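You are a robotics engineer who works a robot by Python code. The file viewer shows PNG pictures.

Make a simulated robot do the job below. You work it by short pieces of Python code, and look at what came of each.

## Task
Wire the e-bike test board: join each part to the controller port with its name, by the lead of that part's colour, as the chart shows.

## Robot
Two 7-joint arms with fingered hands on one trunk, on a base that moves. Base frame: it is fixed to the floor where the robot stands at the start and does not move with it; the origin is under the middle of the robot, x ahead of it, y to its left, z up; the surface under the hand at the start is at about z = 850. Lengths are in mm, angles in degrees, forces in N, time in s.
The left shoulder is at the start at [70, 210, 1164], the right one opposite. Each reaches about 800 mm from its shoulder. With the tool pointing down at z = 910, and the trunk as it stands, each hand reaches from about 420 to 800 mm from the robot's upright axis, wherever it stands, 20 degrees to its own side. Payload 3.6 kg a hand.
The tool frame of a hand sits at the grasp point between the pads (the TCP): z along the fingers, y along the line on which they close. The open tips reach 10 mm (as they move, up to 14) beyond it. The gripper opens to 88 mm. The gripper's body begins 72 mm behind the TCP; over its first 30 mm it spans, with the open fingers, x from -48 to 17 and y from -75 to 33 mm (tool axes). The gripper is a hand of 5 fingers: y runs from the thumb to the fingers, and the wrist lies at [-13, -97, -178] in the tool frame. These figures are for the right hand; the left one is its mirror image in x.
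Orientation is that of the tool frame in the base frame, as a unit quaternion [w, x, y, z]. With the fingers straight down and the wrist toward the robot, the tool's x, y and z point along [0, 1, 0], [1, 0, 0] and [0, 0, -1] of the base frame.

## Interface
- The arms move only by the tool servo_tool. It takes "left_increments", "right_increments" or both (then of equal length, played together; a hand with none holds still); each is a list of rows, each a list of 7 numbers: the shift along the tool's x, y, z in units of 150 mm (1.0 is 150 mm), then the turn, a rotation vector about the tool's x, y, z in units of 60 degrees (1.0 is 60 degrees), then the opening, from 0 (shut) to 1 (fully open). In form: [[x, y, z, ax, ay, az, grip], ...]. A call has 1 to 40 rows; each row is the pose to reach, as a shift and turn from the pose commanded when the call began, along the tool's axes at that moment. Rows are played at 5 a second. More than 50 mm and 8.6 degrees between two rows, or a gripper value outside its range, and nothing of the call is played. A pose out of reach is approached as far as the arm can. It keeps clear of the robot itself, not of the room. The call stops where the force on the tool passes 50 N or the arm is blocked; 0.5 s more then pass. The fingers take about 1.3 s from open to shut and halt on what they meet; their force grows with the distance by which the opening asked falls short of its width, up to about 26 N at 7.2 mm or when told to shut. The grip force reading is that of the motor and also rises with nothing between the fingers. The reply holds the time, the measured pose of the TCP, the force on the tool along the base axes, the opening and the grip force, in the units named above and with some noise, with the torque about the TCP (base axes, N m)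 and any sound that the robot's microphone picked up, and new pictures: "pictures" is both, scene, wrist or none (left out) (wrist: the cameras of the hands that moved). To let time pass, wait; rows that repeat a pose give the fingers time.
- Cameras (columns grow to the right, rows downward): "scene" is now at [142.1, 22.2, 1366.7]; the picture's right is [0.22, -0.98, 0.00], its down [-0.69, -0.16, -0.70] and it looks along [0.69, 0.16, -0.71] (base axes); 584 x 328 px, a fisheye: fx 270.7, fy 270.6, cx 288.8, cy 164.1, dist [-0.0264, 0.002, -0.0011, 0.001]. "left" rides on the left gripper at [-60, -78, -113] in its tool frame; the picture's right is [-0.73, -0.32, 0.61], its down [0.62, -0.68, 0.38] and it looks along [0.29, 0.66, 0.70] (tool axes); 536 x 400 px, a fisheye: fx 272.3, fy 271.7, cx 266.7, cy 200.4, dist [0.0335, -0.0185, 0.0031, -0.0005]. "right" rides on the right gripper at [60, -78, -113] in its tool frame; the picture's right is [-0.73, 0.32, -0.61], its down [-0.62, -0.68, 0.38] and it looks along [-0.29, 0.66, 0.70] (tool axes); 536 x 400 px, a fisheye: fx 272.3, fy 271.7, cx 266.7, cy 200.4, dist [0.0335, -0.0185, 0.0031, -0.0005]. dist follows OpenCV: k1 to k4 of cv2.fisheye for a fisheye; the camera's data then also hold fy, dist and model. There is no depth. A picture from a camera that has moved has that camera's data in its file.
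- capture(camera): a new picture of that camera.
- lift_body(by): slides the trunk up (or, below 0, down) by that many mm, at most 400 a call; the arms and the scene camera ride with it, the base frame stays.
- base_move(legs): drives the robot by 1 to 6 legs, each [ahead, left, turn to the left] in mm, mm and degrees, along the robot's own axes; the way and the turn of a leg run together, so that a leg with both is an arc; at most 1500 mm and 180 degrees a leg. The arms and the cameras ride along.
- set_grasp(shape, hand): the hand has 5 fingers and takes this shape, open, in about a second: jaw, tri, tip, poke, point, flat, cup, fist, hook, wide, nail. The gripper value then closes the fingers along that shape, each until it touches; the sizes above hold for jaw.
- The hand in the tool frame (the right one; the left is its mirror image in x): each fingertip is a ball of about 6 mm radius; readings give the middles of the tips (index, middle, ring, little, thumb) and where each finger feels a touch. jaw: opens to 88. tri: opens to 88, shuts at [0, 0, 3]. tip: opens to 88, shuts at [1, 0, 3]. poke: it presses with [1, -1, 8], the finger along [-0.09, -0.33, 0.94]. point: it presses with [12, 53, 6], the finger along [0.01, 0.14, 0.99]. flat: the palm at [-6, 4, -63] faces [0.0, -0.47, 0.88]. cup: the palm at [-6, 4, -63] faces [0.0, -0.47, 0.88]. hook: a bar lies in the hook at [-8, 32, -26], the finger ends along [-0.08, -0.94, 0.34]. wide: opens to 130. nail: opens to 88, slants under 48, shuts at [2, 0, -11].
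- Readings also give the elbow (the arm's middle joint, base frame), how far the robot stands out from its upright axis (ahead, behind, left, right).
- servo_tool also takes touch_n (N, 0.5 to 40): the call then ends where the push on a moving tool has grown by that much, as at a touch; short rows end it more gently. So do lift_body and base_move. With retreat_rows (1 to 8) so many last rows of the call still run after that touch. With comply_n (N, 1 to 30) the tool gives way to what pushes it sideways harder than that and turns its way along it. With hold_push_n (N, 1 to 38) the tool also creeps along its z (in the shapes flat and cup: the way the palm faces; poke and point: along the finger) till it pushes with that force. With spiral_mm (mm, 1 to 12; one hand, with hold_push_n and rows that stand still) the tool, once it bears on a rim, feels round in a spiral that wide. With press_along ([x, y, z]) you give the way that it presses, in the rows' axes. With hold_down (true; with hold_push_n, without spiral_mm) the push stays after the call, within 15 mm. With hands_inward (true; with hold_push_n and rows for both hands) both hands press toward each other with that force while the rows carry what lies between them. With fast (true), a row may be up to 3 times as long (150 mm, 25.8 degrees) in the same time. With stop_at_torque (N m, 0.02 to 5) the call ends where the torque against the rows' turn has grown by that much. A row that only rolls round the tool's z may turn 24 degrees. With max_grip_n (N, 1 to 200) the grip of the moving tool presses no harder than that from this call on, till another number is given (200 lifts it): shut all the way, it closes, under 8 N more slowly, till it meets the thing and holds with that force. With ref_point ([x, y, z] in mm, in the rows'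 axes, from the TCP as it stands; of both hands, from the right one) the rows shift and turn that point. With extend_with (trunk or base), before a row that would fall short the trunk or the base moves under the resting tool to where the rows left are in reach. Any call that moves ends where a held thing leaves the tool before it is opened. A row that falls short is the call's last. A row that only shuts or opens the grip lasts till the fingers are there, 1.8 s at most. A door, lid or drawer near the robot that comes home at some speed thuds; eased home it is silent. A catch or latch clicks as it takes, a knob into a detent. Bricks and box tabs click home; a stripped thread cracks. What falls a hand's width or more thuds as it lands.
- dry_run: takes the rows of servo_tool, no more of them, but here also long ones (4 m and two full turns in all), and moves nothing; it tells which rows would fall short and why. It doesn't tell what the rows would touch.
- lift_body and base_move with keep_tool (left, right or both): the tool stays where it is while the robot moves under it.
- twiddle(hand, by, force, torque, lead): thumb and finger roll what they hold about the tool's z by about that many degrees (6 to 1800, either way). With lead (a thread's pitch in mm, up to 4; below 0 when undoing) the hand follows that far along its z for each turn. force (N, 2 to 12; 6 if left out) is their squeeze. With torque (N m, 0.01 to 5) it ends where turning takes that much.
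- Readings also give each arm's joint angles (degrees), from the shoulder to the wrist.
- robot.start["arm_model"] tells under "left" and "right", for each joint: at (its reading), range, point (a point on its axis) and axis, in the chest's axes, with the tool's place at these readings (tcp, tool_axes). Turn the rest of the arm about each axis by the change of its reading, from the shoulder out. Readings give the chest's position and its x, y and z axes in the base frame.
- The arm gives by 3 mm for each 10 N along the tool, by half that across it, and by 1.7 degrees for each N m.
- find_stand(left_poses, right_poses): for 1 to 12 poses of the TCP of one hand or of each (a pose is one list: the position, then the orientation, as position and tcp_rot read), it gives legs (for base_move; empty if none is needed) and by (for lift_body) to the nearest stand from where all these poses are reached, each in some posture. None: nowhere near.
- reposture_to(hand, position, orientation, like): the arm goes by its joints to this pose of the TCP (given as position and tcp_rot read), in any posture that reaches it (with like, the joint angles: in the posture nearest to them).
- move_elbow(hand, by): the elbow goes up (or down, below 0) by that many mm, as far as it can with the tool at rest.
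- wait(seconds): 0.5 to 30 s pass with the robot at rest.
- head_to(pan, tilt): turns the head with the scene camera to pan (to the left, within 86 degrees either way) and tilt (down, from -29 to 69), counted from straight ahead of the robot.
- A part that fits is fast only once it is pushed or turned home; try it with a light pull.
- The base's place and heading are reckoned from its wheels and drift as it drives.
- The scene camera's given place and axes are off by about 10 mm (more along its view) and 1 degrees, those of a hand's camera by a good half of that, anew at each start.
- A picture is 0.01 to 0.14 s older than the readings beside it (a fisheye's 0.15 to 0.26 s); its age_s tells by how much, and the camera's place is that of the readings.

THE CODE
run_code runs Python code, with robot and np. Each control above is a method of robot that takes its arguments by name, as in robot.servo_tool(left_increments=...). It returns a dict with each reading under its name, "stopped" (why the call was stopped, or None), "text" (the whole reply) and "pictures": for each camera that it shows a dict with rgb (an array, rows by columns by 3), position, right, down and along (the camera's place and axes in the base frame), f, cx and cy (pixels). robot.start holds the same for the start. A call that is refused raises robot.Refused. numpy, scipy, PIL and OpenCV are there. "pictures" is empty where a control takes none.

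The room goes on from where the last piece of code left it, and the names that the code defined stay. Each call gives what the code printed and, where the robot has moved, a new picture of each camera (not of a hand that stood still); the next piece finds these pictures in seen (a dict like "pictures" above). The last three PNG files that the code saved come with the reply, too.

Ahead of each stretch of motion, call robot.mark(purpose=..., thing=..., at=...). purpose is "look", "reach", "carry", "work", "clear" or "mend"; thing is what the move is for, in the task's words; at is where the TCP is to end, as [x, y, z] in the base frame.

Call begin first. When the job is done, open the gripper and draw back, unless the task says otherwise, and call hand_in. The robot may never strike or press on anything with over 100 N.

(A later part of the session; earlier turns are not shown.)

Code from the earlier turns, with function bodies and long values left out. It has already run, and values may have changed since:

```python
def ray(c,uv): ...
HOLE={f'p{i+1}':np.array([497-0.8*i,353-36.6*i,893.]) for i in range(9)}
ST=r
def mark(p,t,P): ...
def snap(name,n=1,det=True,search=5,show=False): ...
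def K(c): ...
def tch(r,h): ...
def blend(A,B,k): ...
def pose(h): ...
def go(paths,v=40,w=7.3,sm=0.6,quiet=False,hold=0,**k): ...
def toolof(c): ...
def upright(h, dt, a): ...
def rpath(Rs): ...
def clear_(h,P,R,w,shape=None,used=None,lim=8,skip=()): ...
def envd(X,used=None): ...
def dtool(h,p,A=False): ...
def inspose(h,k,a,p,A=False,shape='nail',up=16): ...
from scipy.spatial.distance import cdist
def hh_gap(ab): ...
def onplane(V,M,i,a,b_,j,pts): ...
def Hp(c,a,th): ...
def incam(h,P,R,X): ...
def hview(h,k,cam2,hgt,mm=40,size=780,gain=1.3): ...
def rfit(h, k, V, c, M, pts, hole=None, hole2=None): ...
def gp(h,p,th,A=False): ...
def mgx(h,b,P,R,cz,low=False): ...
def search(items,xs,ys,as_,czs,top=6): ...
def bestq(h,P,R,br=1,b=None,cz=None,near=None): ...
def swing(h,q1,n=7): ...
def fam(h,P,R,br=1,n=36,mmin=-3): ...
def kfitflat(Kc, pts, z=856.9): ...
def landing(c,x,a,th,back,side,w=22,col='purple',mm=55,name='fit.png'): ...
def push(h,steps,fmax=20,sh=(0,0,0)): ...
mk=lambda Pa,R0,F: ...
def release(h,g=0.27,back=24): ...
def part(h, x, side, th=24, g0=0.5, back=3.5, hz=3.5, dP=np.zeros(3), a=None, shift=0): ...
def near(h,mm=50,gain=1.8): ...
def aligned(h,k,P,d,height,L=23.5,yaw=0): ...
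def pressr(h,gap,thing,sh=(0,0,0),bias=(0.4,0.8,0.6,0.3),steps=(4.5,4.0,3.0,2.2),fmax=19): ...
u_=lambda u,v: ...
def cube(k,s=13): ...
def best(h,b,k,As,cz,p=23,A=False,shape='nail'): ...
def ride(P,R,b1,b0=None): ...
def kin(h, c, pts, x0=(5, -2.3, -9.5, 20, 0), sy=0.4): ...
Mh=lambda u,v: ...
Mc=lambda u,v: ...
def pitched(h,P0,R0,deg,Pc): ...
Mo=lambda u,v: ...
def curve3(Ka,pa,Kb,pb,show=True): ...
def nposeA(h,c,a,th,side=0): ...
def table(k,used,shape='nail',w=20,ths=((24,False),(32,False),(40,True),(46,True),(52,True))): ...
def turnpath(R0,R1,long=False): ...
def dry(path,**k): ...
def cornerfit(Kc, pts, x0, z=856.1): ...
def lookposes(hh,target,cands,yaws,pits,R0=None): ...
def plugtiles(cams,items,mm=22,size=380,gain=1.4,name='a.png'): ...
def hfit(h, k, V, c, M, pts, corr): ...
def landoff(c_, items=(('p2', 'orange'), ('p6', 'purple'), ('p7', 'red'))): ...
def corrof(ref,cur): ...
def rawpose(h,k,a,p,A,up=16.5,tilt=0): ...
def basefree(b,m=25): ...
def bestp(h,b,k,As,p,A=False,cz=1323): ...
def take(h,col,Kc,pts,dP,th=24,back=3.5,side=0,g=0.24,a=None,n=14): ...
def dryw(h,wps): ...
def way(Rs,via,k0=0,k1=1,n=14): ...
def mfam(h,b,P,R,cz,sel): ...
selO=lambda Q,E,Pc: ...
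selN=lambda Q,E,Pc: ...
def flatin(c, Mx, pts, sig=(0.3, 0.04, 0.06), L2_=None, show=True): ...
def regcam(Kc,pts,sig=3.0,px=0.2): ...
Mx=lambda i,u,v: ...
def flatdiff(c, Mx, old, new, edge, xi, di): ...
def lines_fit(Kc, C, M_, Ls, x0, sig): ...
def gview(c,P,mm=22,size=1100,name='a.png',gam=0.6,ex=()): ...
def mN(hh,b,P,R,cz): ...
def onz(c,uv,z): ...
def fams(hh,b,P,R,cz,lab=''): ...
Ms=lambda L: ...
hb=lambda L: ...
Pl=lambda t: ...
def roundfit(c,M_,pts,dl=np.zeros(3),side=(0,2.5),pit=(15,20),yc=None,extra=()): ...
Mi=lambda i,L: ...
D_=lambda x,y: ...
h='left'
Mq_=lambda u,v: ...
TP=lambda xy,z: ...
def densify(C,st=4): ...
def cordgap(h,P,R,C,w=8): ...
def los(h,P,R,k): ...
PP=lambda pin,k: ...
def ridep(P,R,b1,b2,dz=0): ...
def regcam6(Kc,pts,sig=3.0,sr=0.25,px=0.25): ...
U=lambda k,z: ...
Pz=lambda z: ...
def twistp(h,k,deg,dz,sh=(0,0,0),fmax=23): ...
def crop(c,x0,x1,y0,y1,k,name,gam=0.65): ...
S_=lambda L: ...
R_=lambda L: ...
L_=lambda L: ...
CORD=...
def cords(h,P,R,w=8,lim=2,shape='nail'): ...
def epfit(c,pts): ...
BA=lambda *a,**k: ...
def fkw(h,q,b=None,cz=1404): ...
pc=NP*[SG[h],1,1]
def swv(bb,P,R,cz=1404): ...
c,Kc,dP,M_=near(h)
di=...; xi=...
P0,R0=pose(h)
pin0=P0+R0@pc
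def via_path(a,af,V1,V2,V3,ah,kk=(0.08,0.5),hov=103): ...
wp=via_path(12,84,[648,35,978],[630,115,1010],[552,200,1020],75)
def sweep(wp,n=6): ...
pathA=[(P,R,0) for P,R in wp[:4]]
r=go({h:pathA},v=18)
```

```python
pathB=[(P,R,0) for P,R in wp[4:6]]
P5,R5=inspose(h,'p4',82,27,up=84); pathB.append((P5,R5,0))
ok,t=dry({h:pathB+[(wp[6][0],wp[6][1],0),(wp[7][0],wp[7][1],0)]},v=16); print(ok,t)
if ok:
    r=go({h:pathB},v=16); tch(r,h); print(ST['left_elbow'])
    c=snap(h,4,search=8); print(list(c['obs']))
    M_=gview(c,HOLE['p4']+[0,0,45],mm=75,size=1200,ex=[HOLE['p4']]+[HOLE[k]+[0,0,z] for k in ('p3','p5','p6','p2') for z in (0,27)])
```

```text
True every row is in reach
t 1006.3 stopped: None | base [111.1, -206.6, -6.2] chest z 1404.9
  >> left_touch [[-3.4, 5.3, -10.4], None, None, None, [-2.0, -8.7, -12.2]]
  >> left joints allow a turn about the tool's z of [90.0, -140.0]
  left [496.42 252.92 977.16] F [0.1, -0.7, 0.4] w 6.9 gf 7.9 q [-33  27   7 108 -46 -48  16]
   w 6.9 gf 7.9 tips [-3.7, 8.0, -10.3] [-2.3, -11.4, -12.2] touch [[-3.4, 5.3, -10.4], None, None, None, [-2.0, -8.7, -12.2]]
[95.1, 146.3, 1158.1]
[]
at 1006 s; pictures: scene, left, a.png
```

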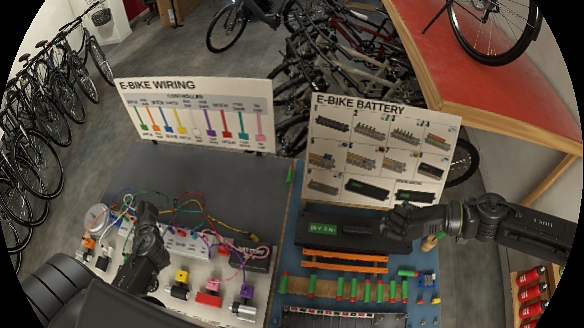

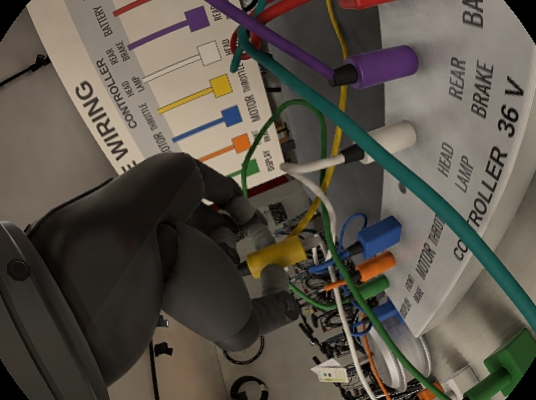

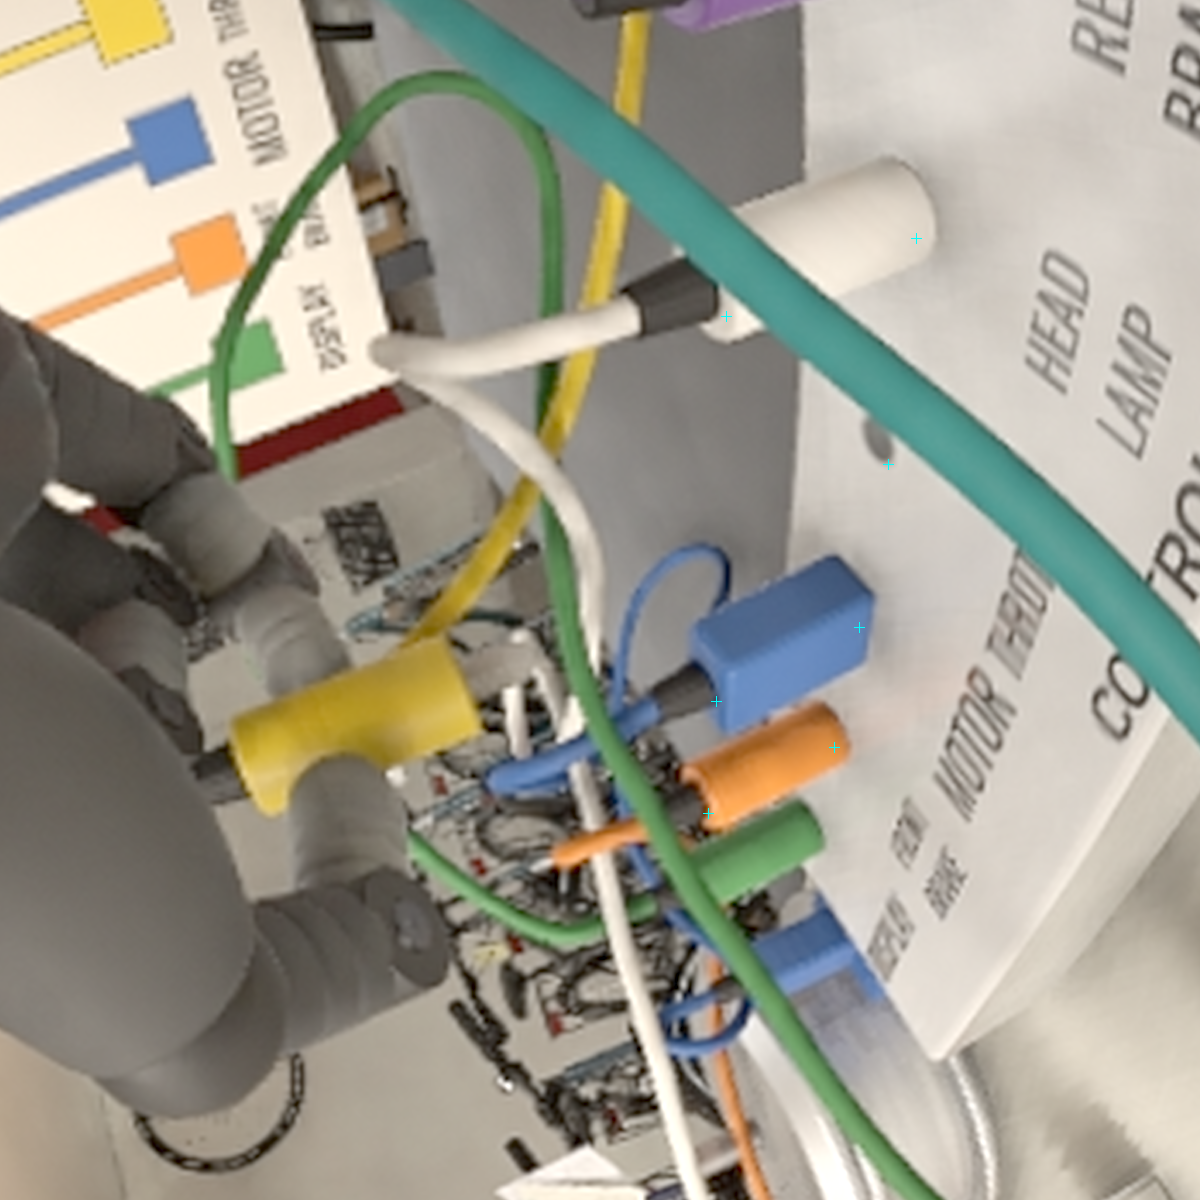

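```python
Kc=K(c); Pt,Rt=toolof(c)
Ma=gview(c,HOLE['p4']+[0,0,14],mm=42,size=1100,ex=[HOLE['p4']]+[HOLE[k]+[0,0,z] for k in ('p3','p5','p6','p2') for z in (0,36)],name='b.png')
Mp=gview(c,Pt+Rt@xi[:3],mm=28,size=900,name='a.png')
cs=snap('scene',12); MS=crop(cs,110,300,170,300,7,'s.png')
```

```text
at 1006 s; pictures: b.png, a.png, s.png
```

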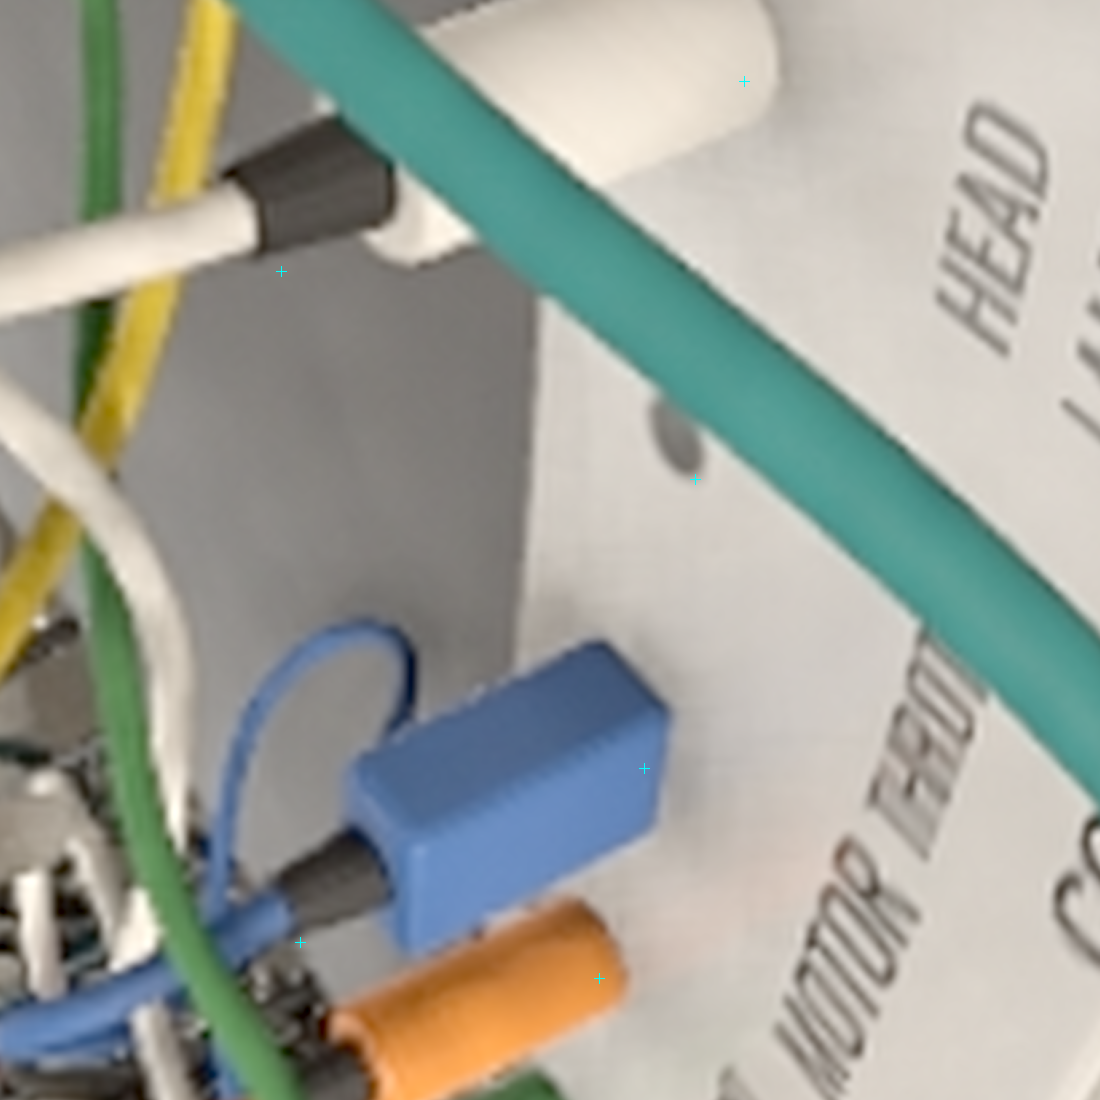

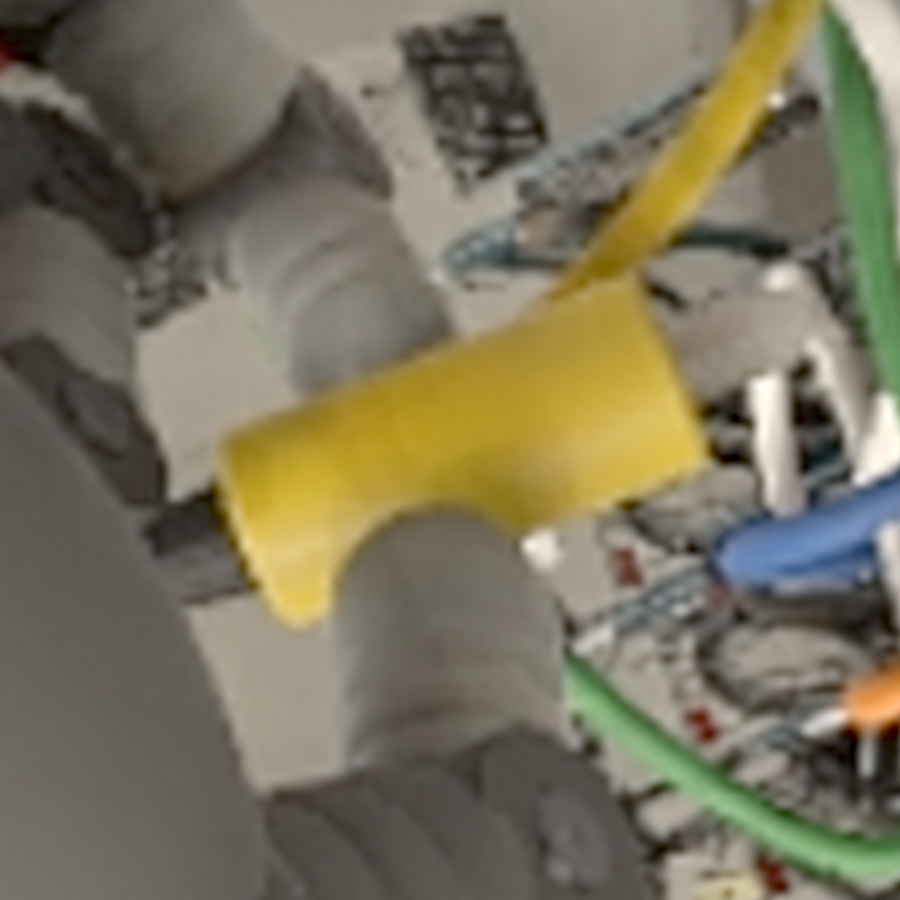

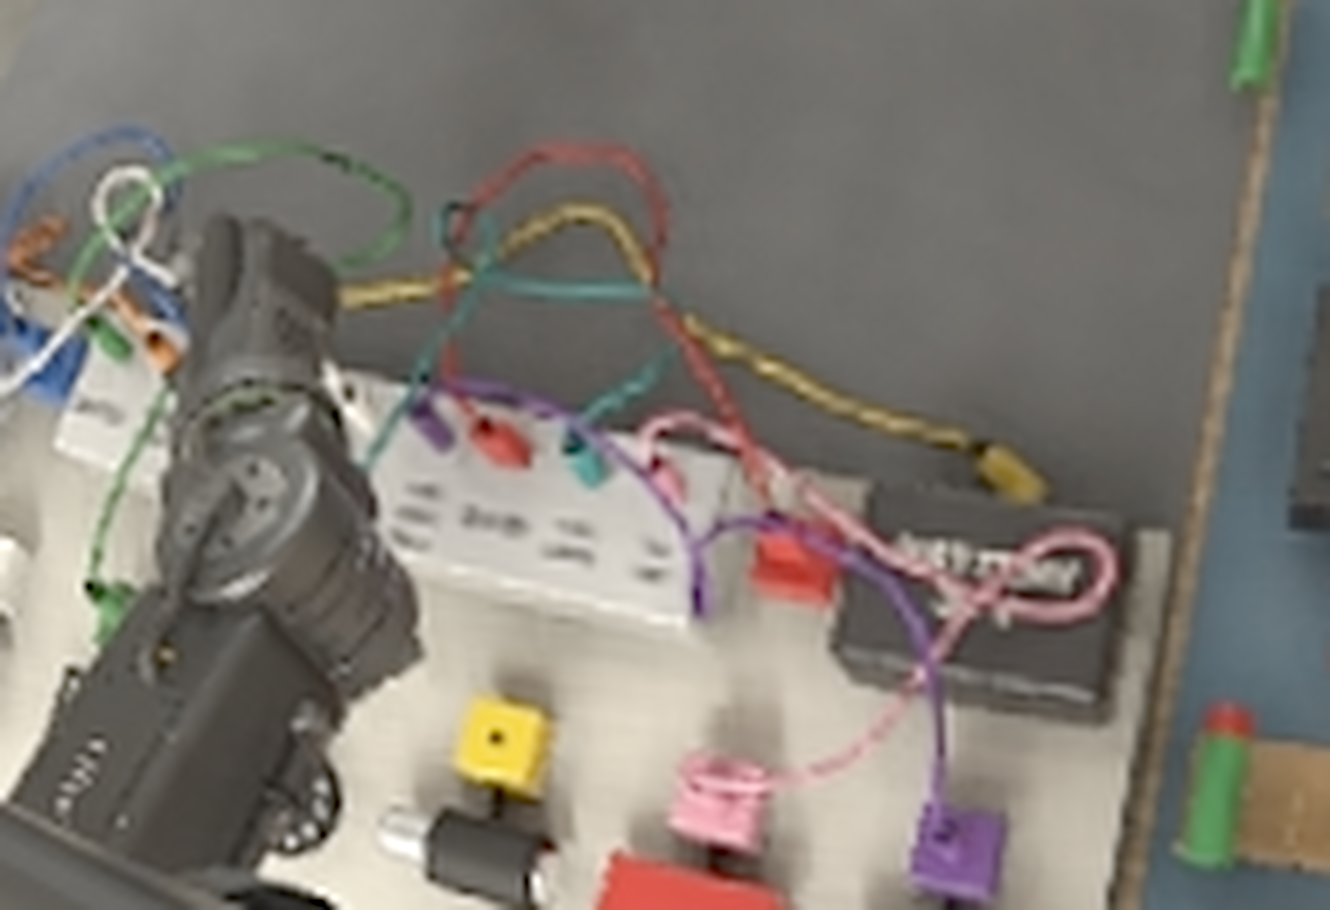

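```python
TF,Rr=regcam6(Kc,[(U('p4',0),Ma(678,437)),(U('p5',36),Ma(238,215)),(U('p3',36),Ma(285,899)),(U('p2',0),Ma(590,946)),(U('p6',0),np.array([408.5,59.5])),(U('green',0)+[0,0,36],np.array([468,392.]))][:5])
Pq,dq,xi,dt_=roundfit(c,Mp,[(14,(672,368)),(-14,(258,537)),(-22,(160,570))],side=(0,1.5),pit=(26,8))
print('centre',TF(Pq)-HOLE['p4'],'dir',Rr@dq,'pin',TF(Pq+24.2*dq)-HOLE['p4'],'tool',TF(Pt)-pose(h)[0])
Mb=gview(c,HOLE['p6']+[0,0,14],mm=32,size=900,ex=[HOLE['p6']+[0,0,z] for z in (0,27,36)],name='b.png')
```

```text
shift [-3.65  2.03 -1.02  0.33 -0.24 -0.16] sd [0.57 0.35 0.54] res [0.42 0.53 0.24 0.1  0.17]
xi [-5.36 -1.39 -6.91] pitch 27.3 side -0.8 yc -1.7 res 2.7
centre [-3.96  4.81 78.04] dir [-0.01  0.01 -1.  ] pin [-4.25  5.05 53.85] tool [-4.07  3.13 -0.68]
at 1006 s; pictures: b.png
```

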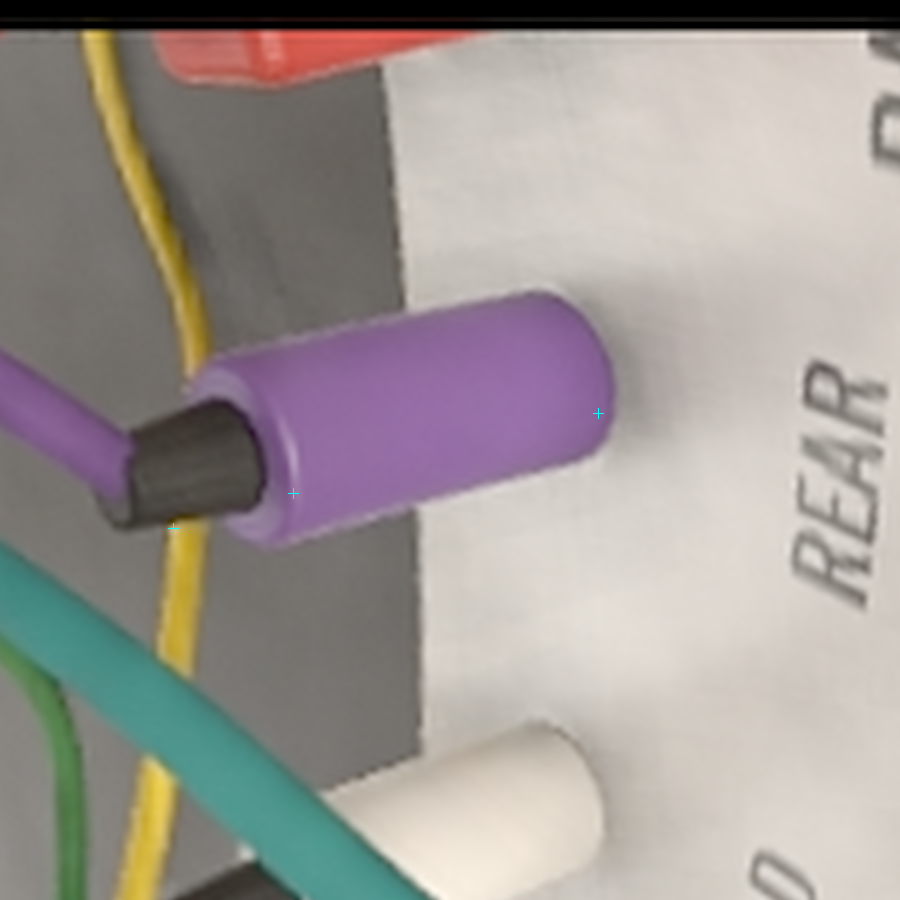

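```python
TF,Rr=regcam6(Kc,[(U('p4',0),Ma(678,437)),(U('p5',36),Ma(238,215)),(U('p3',36),Ma(285,899)),(U('p2',0),Ma(590,946)),(U('p6',0),Mb(562,373)),(U('p6',36.5),Mb(112,480)),(U('p5',0),Mb(555,805))])
Pq,dq,xi,dt_=roundfit(c,Mp,[(14,(672,368)),(-14,(258,537))],side=(0,1.5),pit=(26,8))
dE=TF(Pq+24.2*dq)-HOLE['p4']; off4=pose(h)[0]-TF(Pt); print('pin',dE,'off',off4)
P0,R0=pose(h); Et=xi+24.2*dt_; tgt=P0+R0@Et-dE; R=upright(h,dtool(h,27.5),85); Pz=lambda z:tgt+[0,0,z]-R@Et
print(clear_(h,Pz(4)-off4,R,8,lim=10),clear_(h,Pz(-4)-off4,R,8,lim=10))
mark('carry','yellow lead to throttle port',Pz(4))
r=go({h:[(Pz(36),R,0),(Pz(4.5),R,0)]},v=5,sm=0.3,touch_n=5); tch(r,h)
c=snap(h,5); Kc=K(c); Pt,Rt=toolof(c)
M_=gview(c,HOLE['p4']-off4*[1,1,0]*0+[0,0,16],mm=36,size=1200,ex=[HOLE['p4']]+[HOLE[k]+[0,0,z] for k in ('p3','p5','p2') for z in (0,36)],gam=0.8)
```

```text
shift [-3.14  2.2  -2.07  0.47 -0.47 -0.03] sd [0.55 0.28 0.46] res [0.34 0.33 0.44 0.07 0.19 0.73 0.85]
xi [-5.21 -1.69 -7.63] pitch 27.9 side -0.1 yc -1.7 res 0.1
pin [-3.92  5.15 53.85] off [ 3.82 -3.48  1.11]
[(9.4, 'plug_p6', 'palm')] [(2.1, 'plug_p6', 'palm')]
t 1009.0 stopped: None | base [111.1, -206.6, -6.2] chest z 1404.9
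  >> left_touch [[-4.0, 4.4, -9.7], None, None, None, [-2.9, -8.7, -11.9]]
  >> left joints allow a turn about the tool's z of [160.0, -140.0]
  left [499.84 248.26 928.24] F [-0.1, -0.3, -0.3] w 6.9 gf 6.7 q [-26  22   4  97 -54 -46  22]
   w 6.9 gf 6.7 tips [-3.7, 8.0, -10.3] [-2.3, -11.4, -12.2] touch [[-4.0, 4.4, -9.7], None, None, None, [-2.9, -8.7, -11.9]]
at 1009 s; pictures: scene, left, a.png
```

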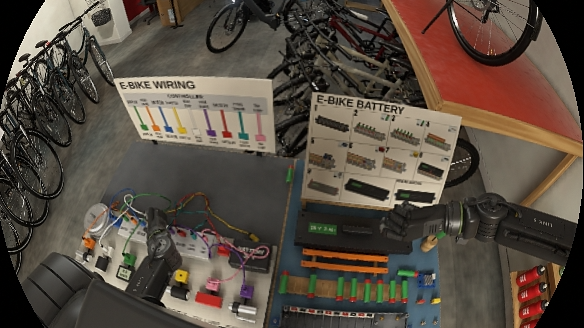

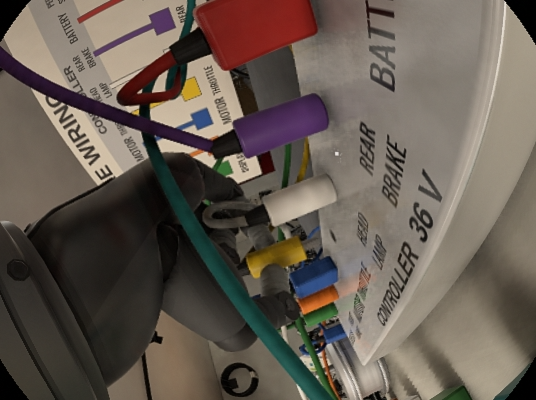

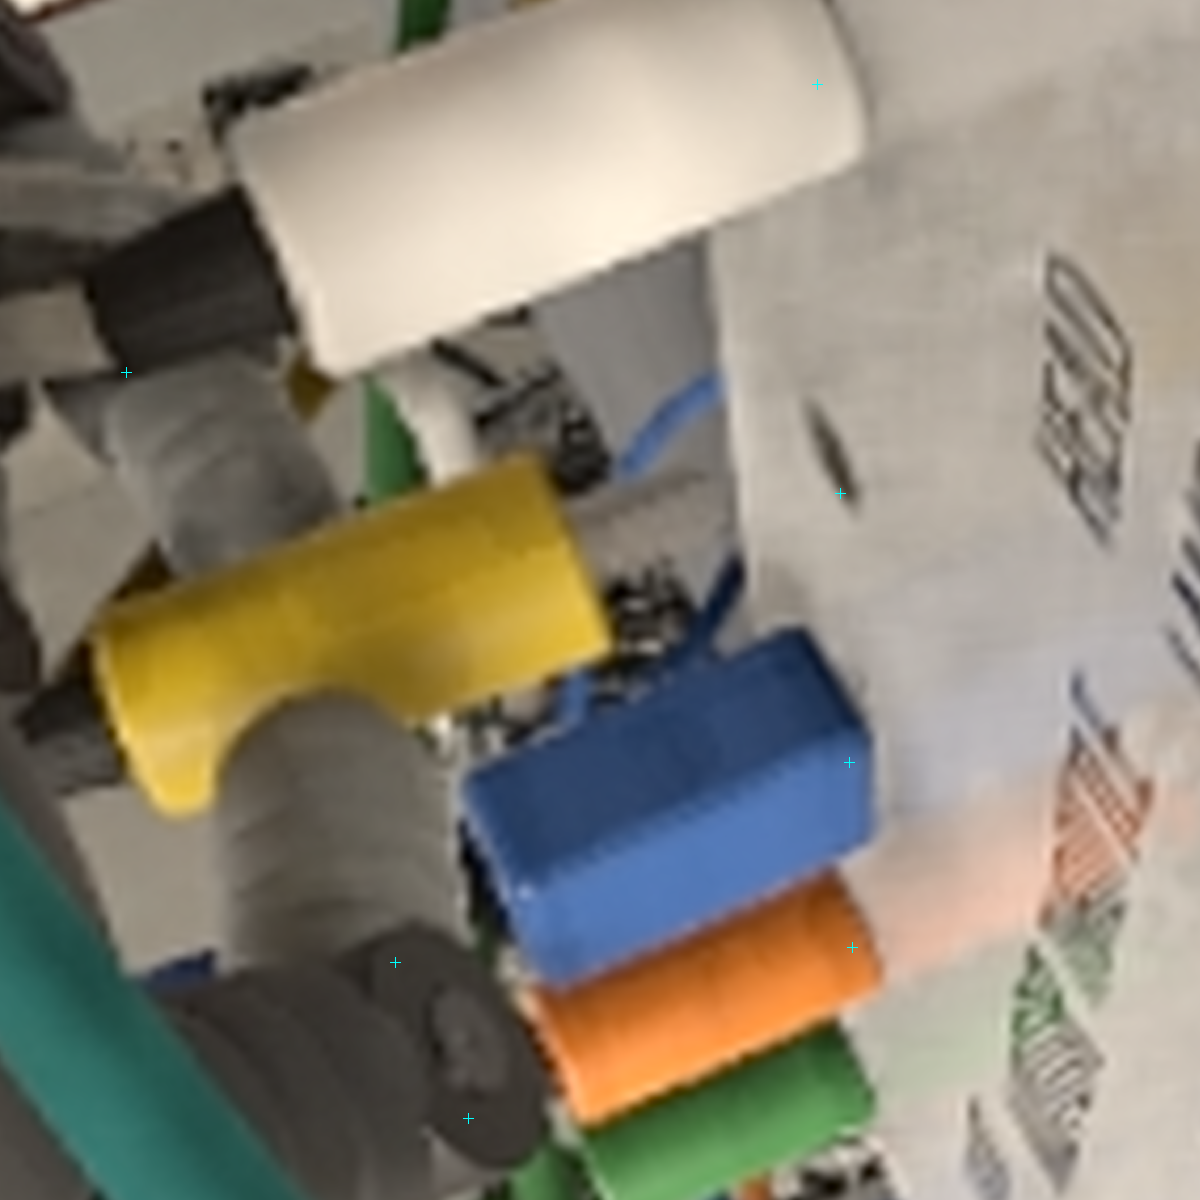

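```python
Mb=gview(c,(HOLE['p6']+HOLE['p5'])/2+[0,0,16],mm=34,size=1100,ex=[HOLE[k]+[0,0,z] for k in ('p5','p6') for z in (0,27,36)],name='b.png',gam=0.9)
Mp=gview(c,Pt+Rt@(xi+8*dt_),mm=24,size=1100,name='a.png',gam=0.8)
```

```text
at 1009 s; pictures: b.png, a.png
```

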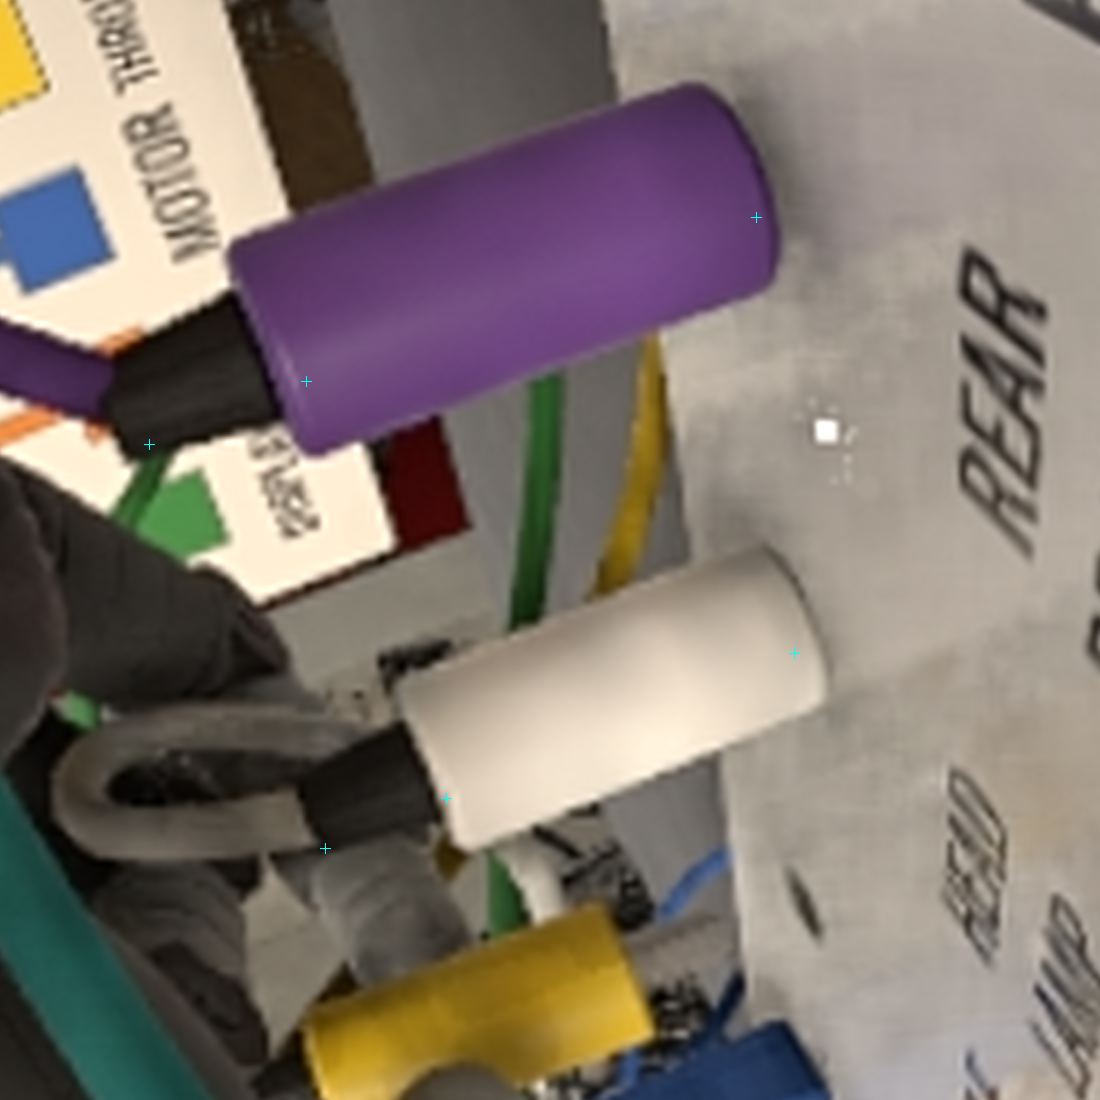

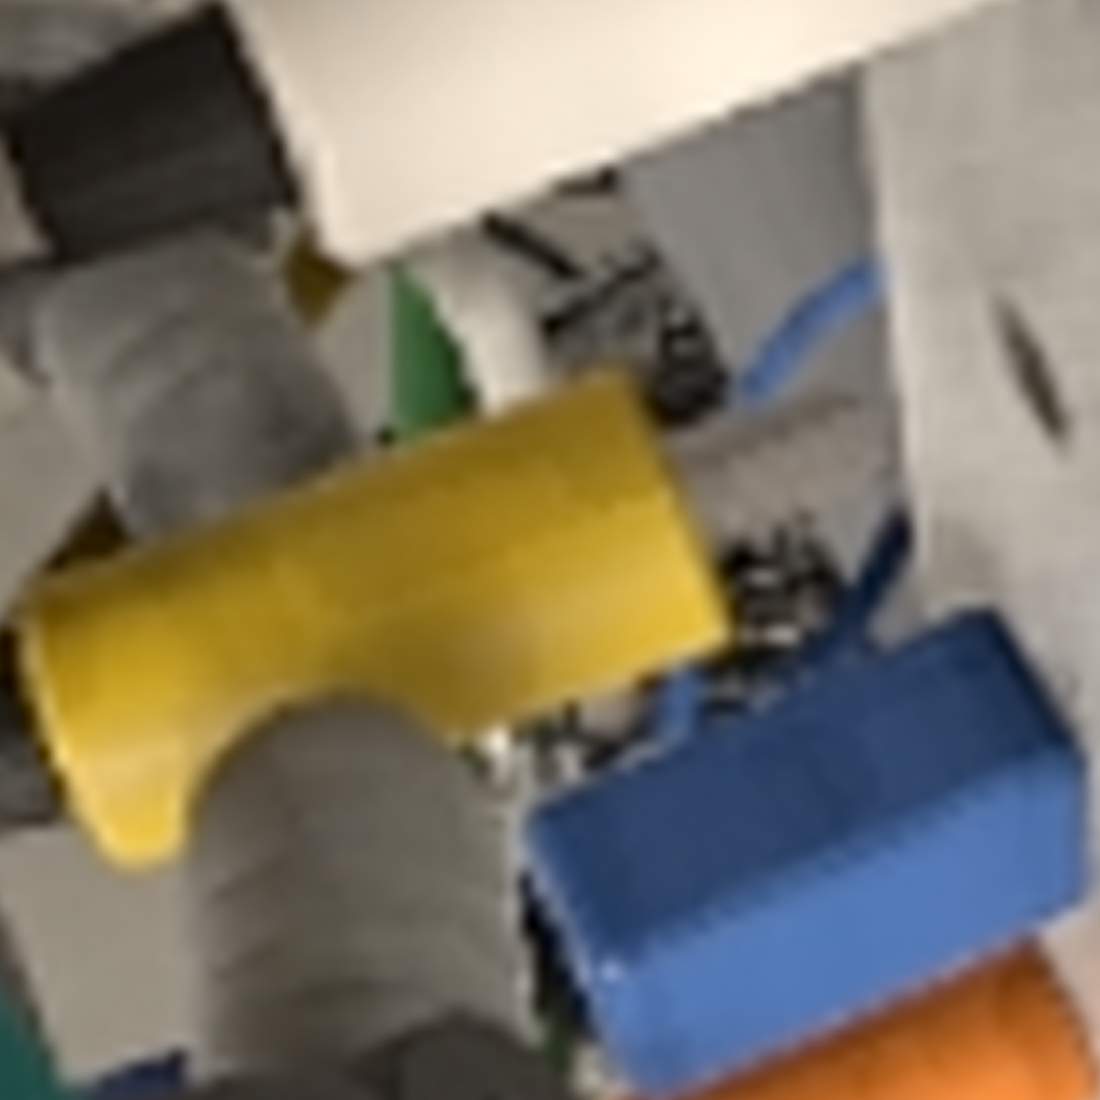

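```python
TF,Rr=regcam6(Kc,[(U('p4',0),Mp(1032,372)),(U('p4',0),M_(833,455)),(U('p6',0.3),Mb(732,185)),(U('p6',28),Mb(270,350)),(U('p5',0),Mb(793,628)),(U('p5',27.8),Mb(430,765)),(U('p2',0),M_(858,922)),(U('p2',27.8),M_(560,1058))])
for sd in (-2,0,2):
    Pq,dq,xi,dt_=roundfit(c,Mp,[(14,(675,500)),(-14,(75,737))],side=(sd,0.3),pit=(26,8))
    print('   pin',TF(Pq+24.2*dq)-HOLE['p4'],'dir',Rr@dq,'off',pose(h)[0]-TF(Pt))
print(ray(Kc,Mp(1032,372))[0])
```

```text
shift [-1.96  1.58 -0.25  0.34 -0.11 -0.18] sd [0.57 0.27 0.37] res [0.23 0.19 0.28 0.32 0.67 0.48 0.21 0.14]
xi [-5.34 -1.97 -8.24] pitch 25.9 side -2.0 yc -1.9 res 0.3
   pin [ 0.32 -1.61  6.73] dir [-0.04 -0.02 -1.  ] off [ 2.02 -3.08 -0.42]
xi [-5.36 -1.88 -8.06] pitch 29.3 side -0.0 yc -1.9 res 0.2
   pin [ 1.4  -0.09  6.63] dir [ 0.    0.04 -1.  ] off [ 2.02 -3.08 -0.42]
xi [-5.41 -1.83 -7.95] pitch 32.6 side 2.0 yc -1.9 res 0.1
   pin [2.42 1.28 6.63] dir [ 0.04  0.09 -0.99] off [ 2.02 -3.08 -0.42]
[ 0.53  0.81 -0.24]
at 1009 s; pictures: none, as the robot has not moved
```

```python
P0,R0=pose(h); mark('work','yellow lead into throttle port',P0+[0,0,-17])
r=go({h:[(P0+[-0.6,1.1,-4.2],R0,0),(P0+[-0.7,1.1,-10.7],R0,0)]},v=2.0,sm=0.3,touch_n=3); tch(r,h)
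c=snap(h,4); Kc=K(c); Pt,Rt=toolof(c)
Mp=gview(c,Pt+Rt@(xi+8*dt_),mm=24,size=1100,name='a.png',gam=0.8)
```

```text
t 1011.1 stopped: stopped in row 7 (left hand): the force on the tool changed by as much as was asked; the commanded pose now lies on the row's line, as far along as the tool got | base [111.1, -206.6, -6.2] chest z 1404.8
  >> left_touch [[-2.8, 5.2, -9.7], None, None, None, [-1.7, -8.7, -13.0]]
  >> left joints allow a turn about the tool's z of [100.0, -140.0]
  >> stopped in row 7 (left hand) the force on the tool changed by as much as was asked; the commanded pose now lies on the row's line, as far along as the tool got
  left [498.94 249.29 919.5 ] F [0.4, -0.6, -0.1] w 6.4 gf 9.2 q [-26  22   4  95 -56 -45  24]
   w 6.4 gf 9.2 tips [-3.3, 7.7, -9.8] [-2.3, -11.4, -12.2] touch [[-2.8, 5.2, -9.7], None, None, None, [-1.7, -8.7, -13.0]]
at 1011 s; pictures: scene, left, a.png
```

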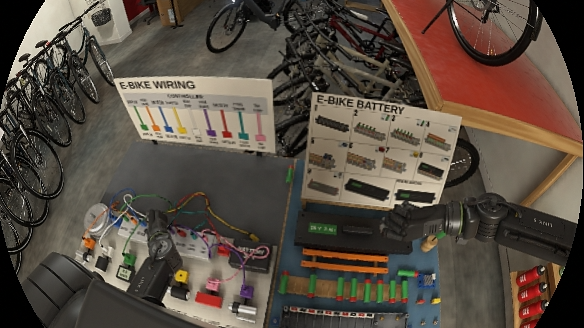

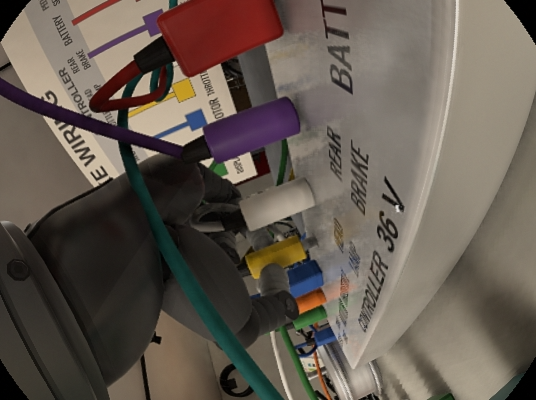

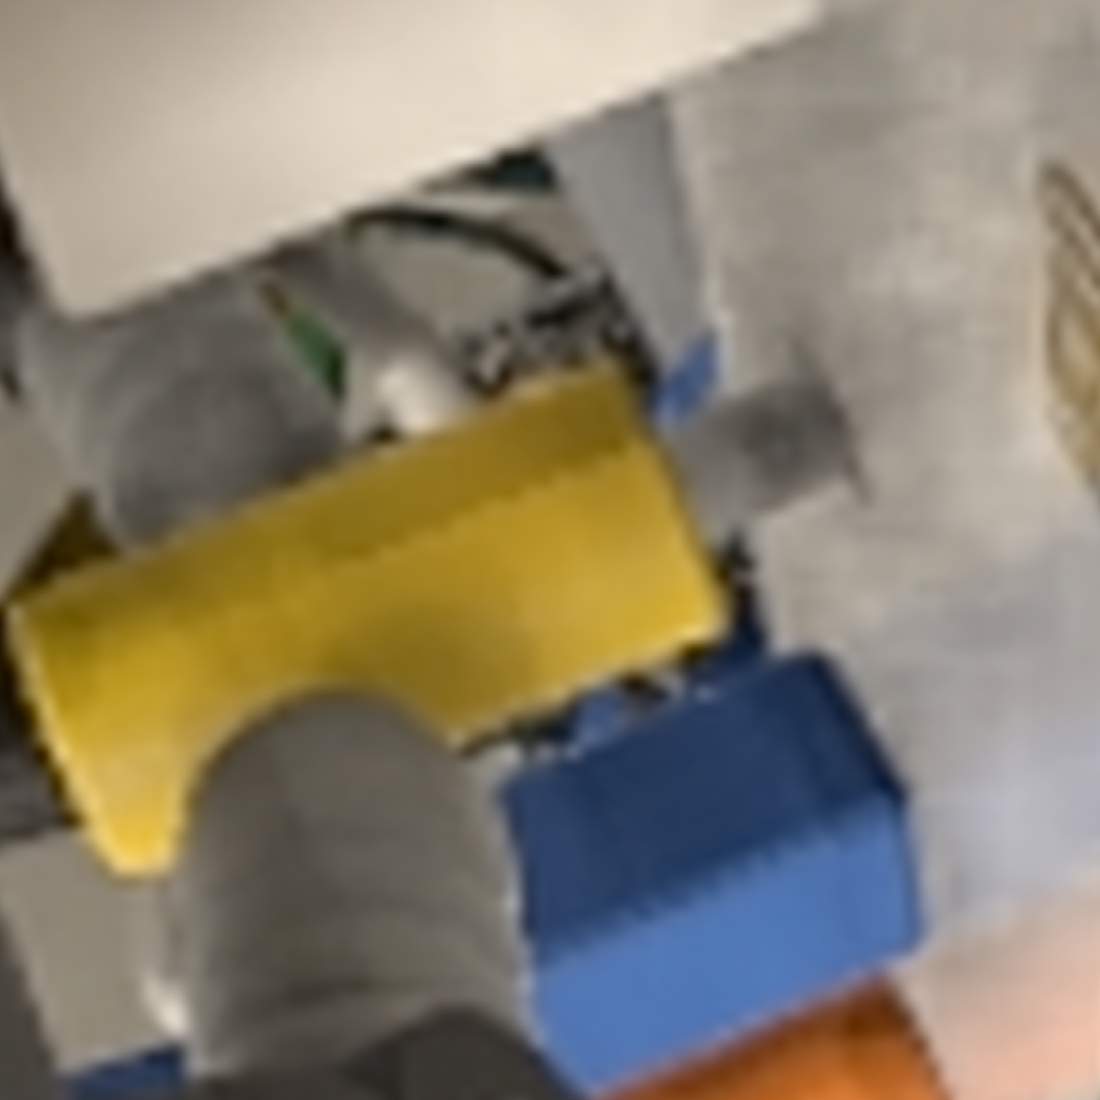

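```python
P0,R0=pose(h); pcn=np.array([-2.3,-1.8,-11.3]); C=P0+R0@pcn
R=upright(h,dtool(h,33.5),85)
print(clear_(h,C+[0,0,-12]-R@pcn-np.array([2,-3,-0.4]),R,8,lim=10))
r=go({h:[(P0+[0,0,-2.2],R0,0),(C+[0,0,-3.2]-R@pcn,R,0)]},v=1.5,w=2.0,sm=0.3,touch_n=9,hold=1); tch(r,h)
c=snap(h,4); Kc=K(c); Pt,Rt=toolof(c)
Mp=gview(c,Pt+Rt@(xi+6*dt_),mm=24,size=1100,name='a.png',gam=0.8,ex=[Pt+Rt@xi+[0,0,z] for z in (12,-22)])
```

```text
[(0.5, 'plug_p6', 'palm'), (7.3, 'ctrl', 'th1'), (9.8, 'plug_p5', 'palm')]
t 1013.0 stopped: None | base [111.1, -206.6, -6.2] chest z 1405.3
  >> left_touch [[-2.8, 4.7, -10.5], None, None, None, [-0.4, -6.9, -11.0]]
  >> left joints allow a turn about the tool's z of [170.0, -160.0]
  left [498.98 248.94 915.58] F [1.9, 0.4, 3.6] w 5.3 gf 15.9 q [-27  23   5  97 -47 -43  21]
   w 5.3 gf 15.9 tips [-3.3, 7.7, -9.8] [-0.7, -10.4, -11.3] touch [[-2.8, 4.7, -10.5], None, None, None, [-0.4, -6.9, -11.0]]
at 1013 s; pictures: scene, left, a.png
```

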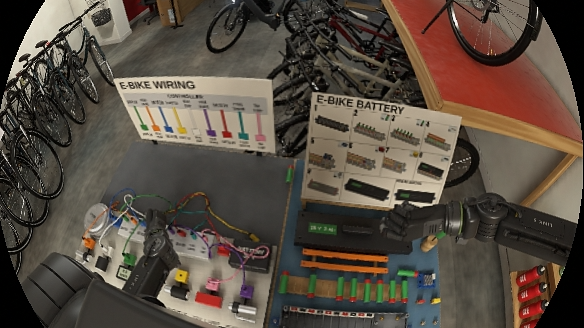

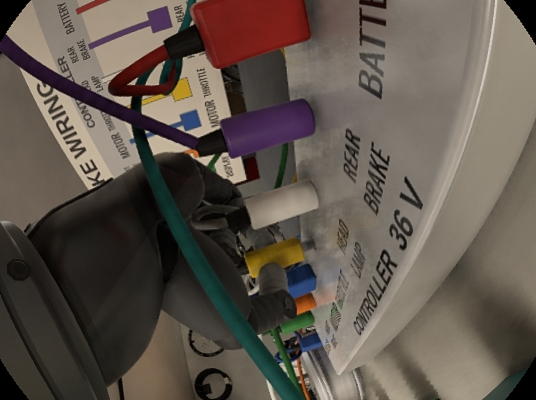

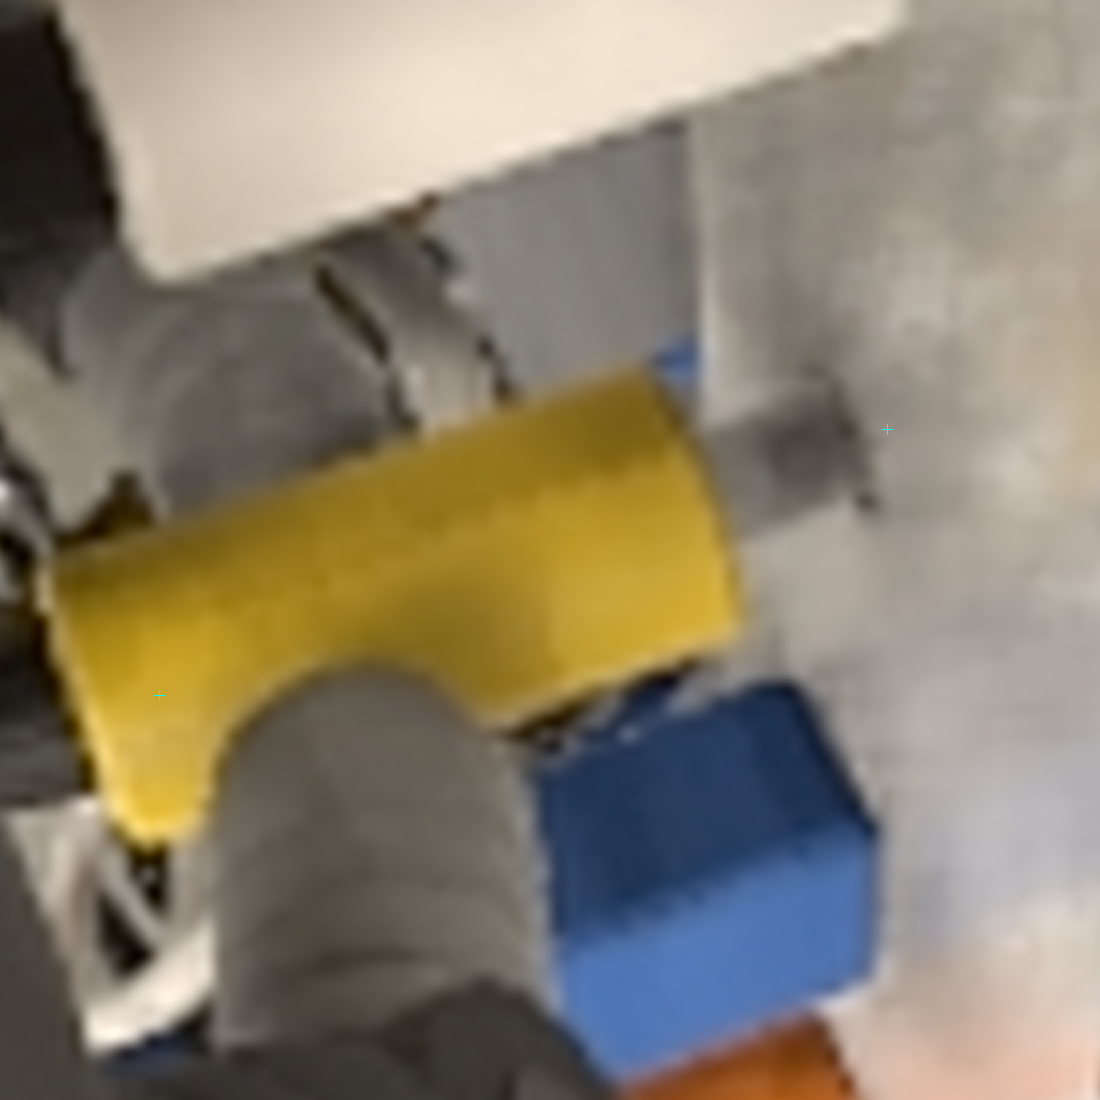

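```python
for s in (3.0,2.8):
    sn=push(h,(s,),fmax=16,sh=(-0.35,0,0)); print('   M',ST[h+'_moment'],ST[h+'_fingertips'][0],ST[h+'_touch'])
    if sn or ST['stopped']: break
c=snap(h,4); Kc=K(c); Pt,Rt=toolof(c)
Mp=gview(c,Pt+Rt@(xi+6*dt_),mm=24,size=1100,name='a.png',gam=0.8,ex=[Pt+Rt@xi+[0,0,z] for z in (12,-22)])
```

```text
push [498.8 250.  914.3] F [1.7 0.2 6.1] w 5.4 thumb [-0.7, -10.4, -11.3]  
   M [-0.07, -0.04, 0.0] [-3.3, 7.7, -9.8] [[-2.9, 5.2, -9.7], None, None, None, [-0.6, -7.2, -11.2]]
  push [500.7 248.1 913. ] F [2.9 0.9 9.6] w 5.9 thumb [0.3, -10.5, -11.5]  
   M [-0.1, -0.01, 0.0] [-3.3, 7.7, -9.8] [[-3.1, 4.5, -10.8], None, None, None, [-0.7, -7.0, -10.5]]
at 1015 s; pictures: scene, left, a.png
```

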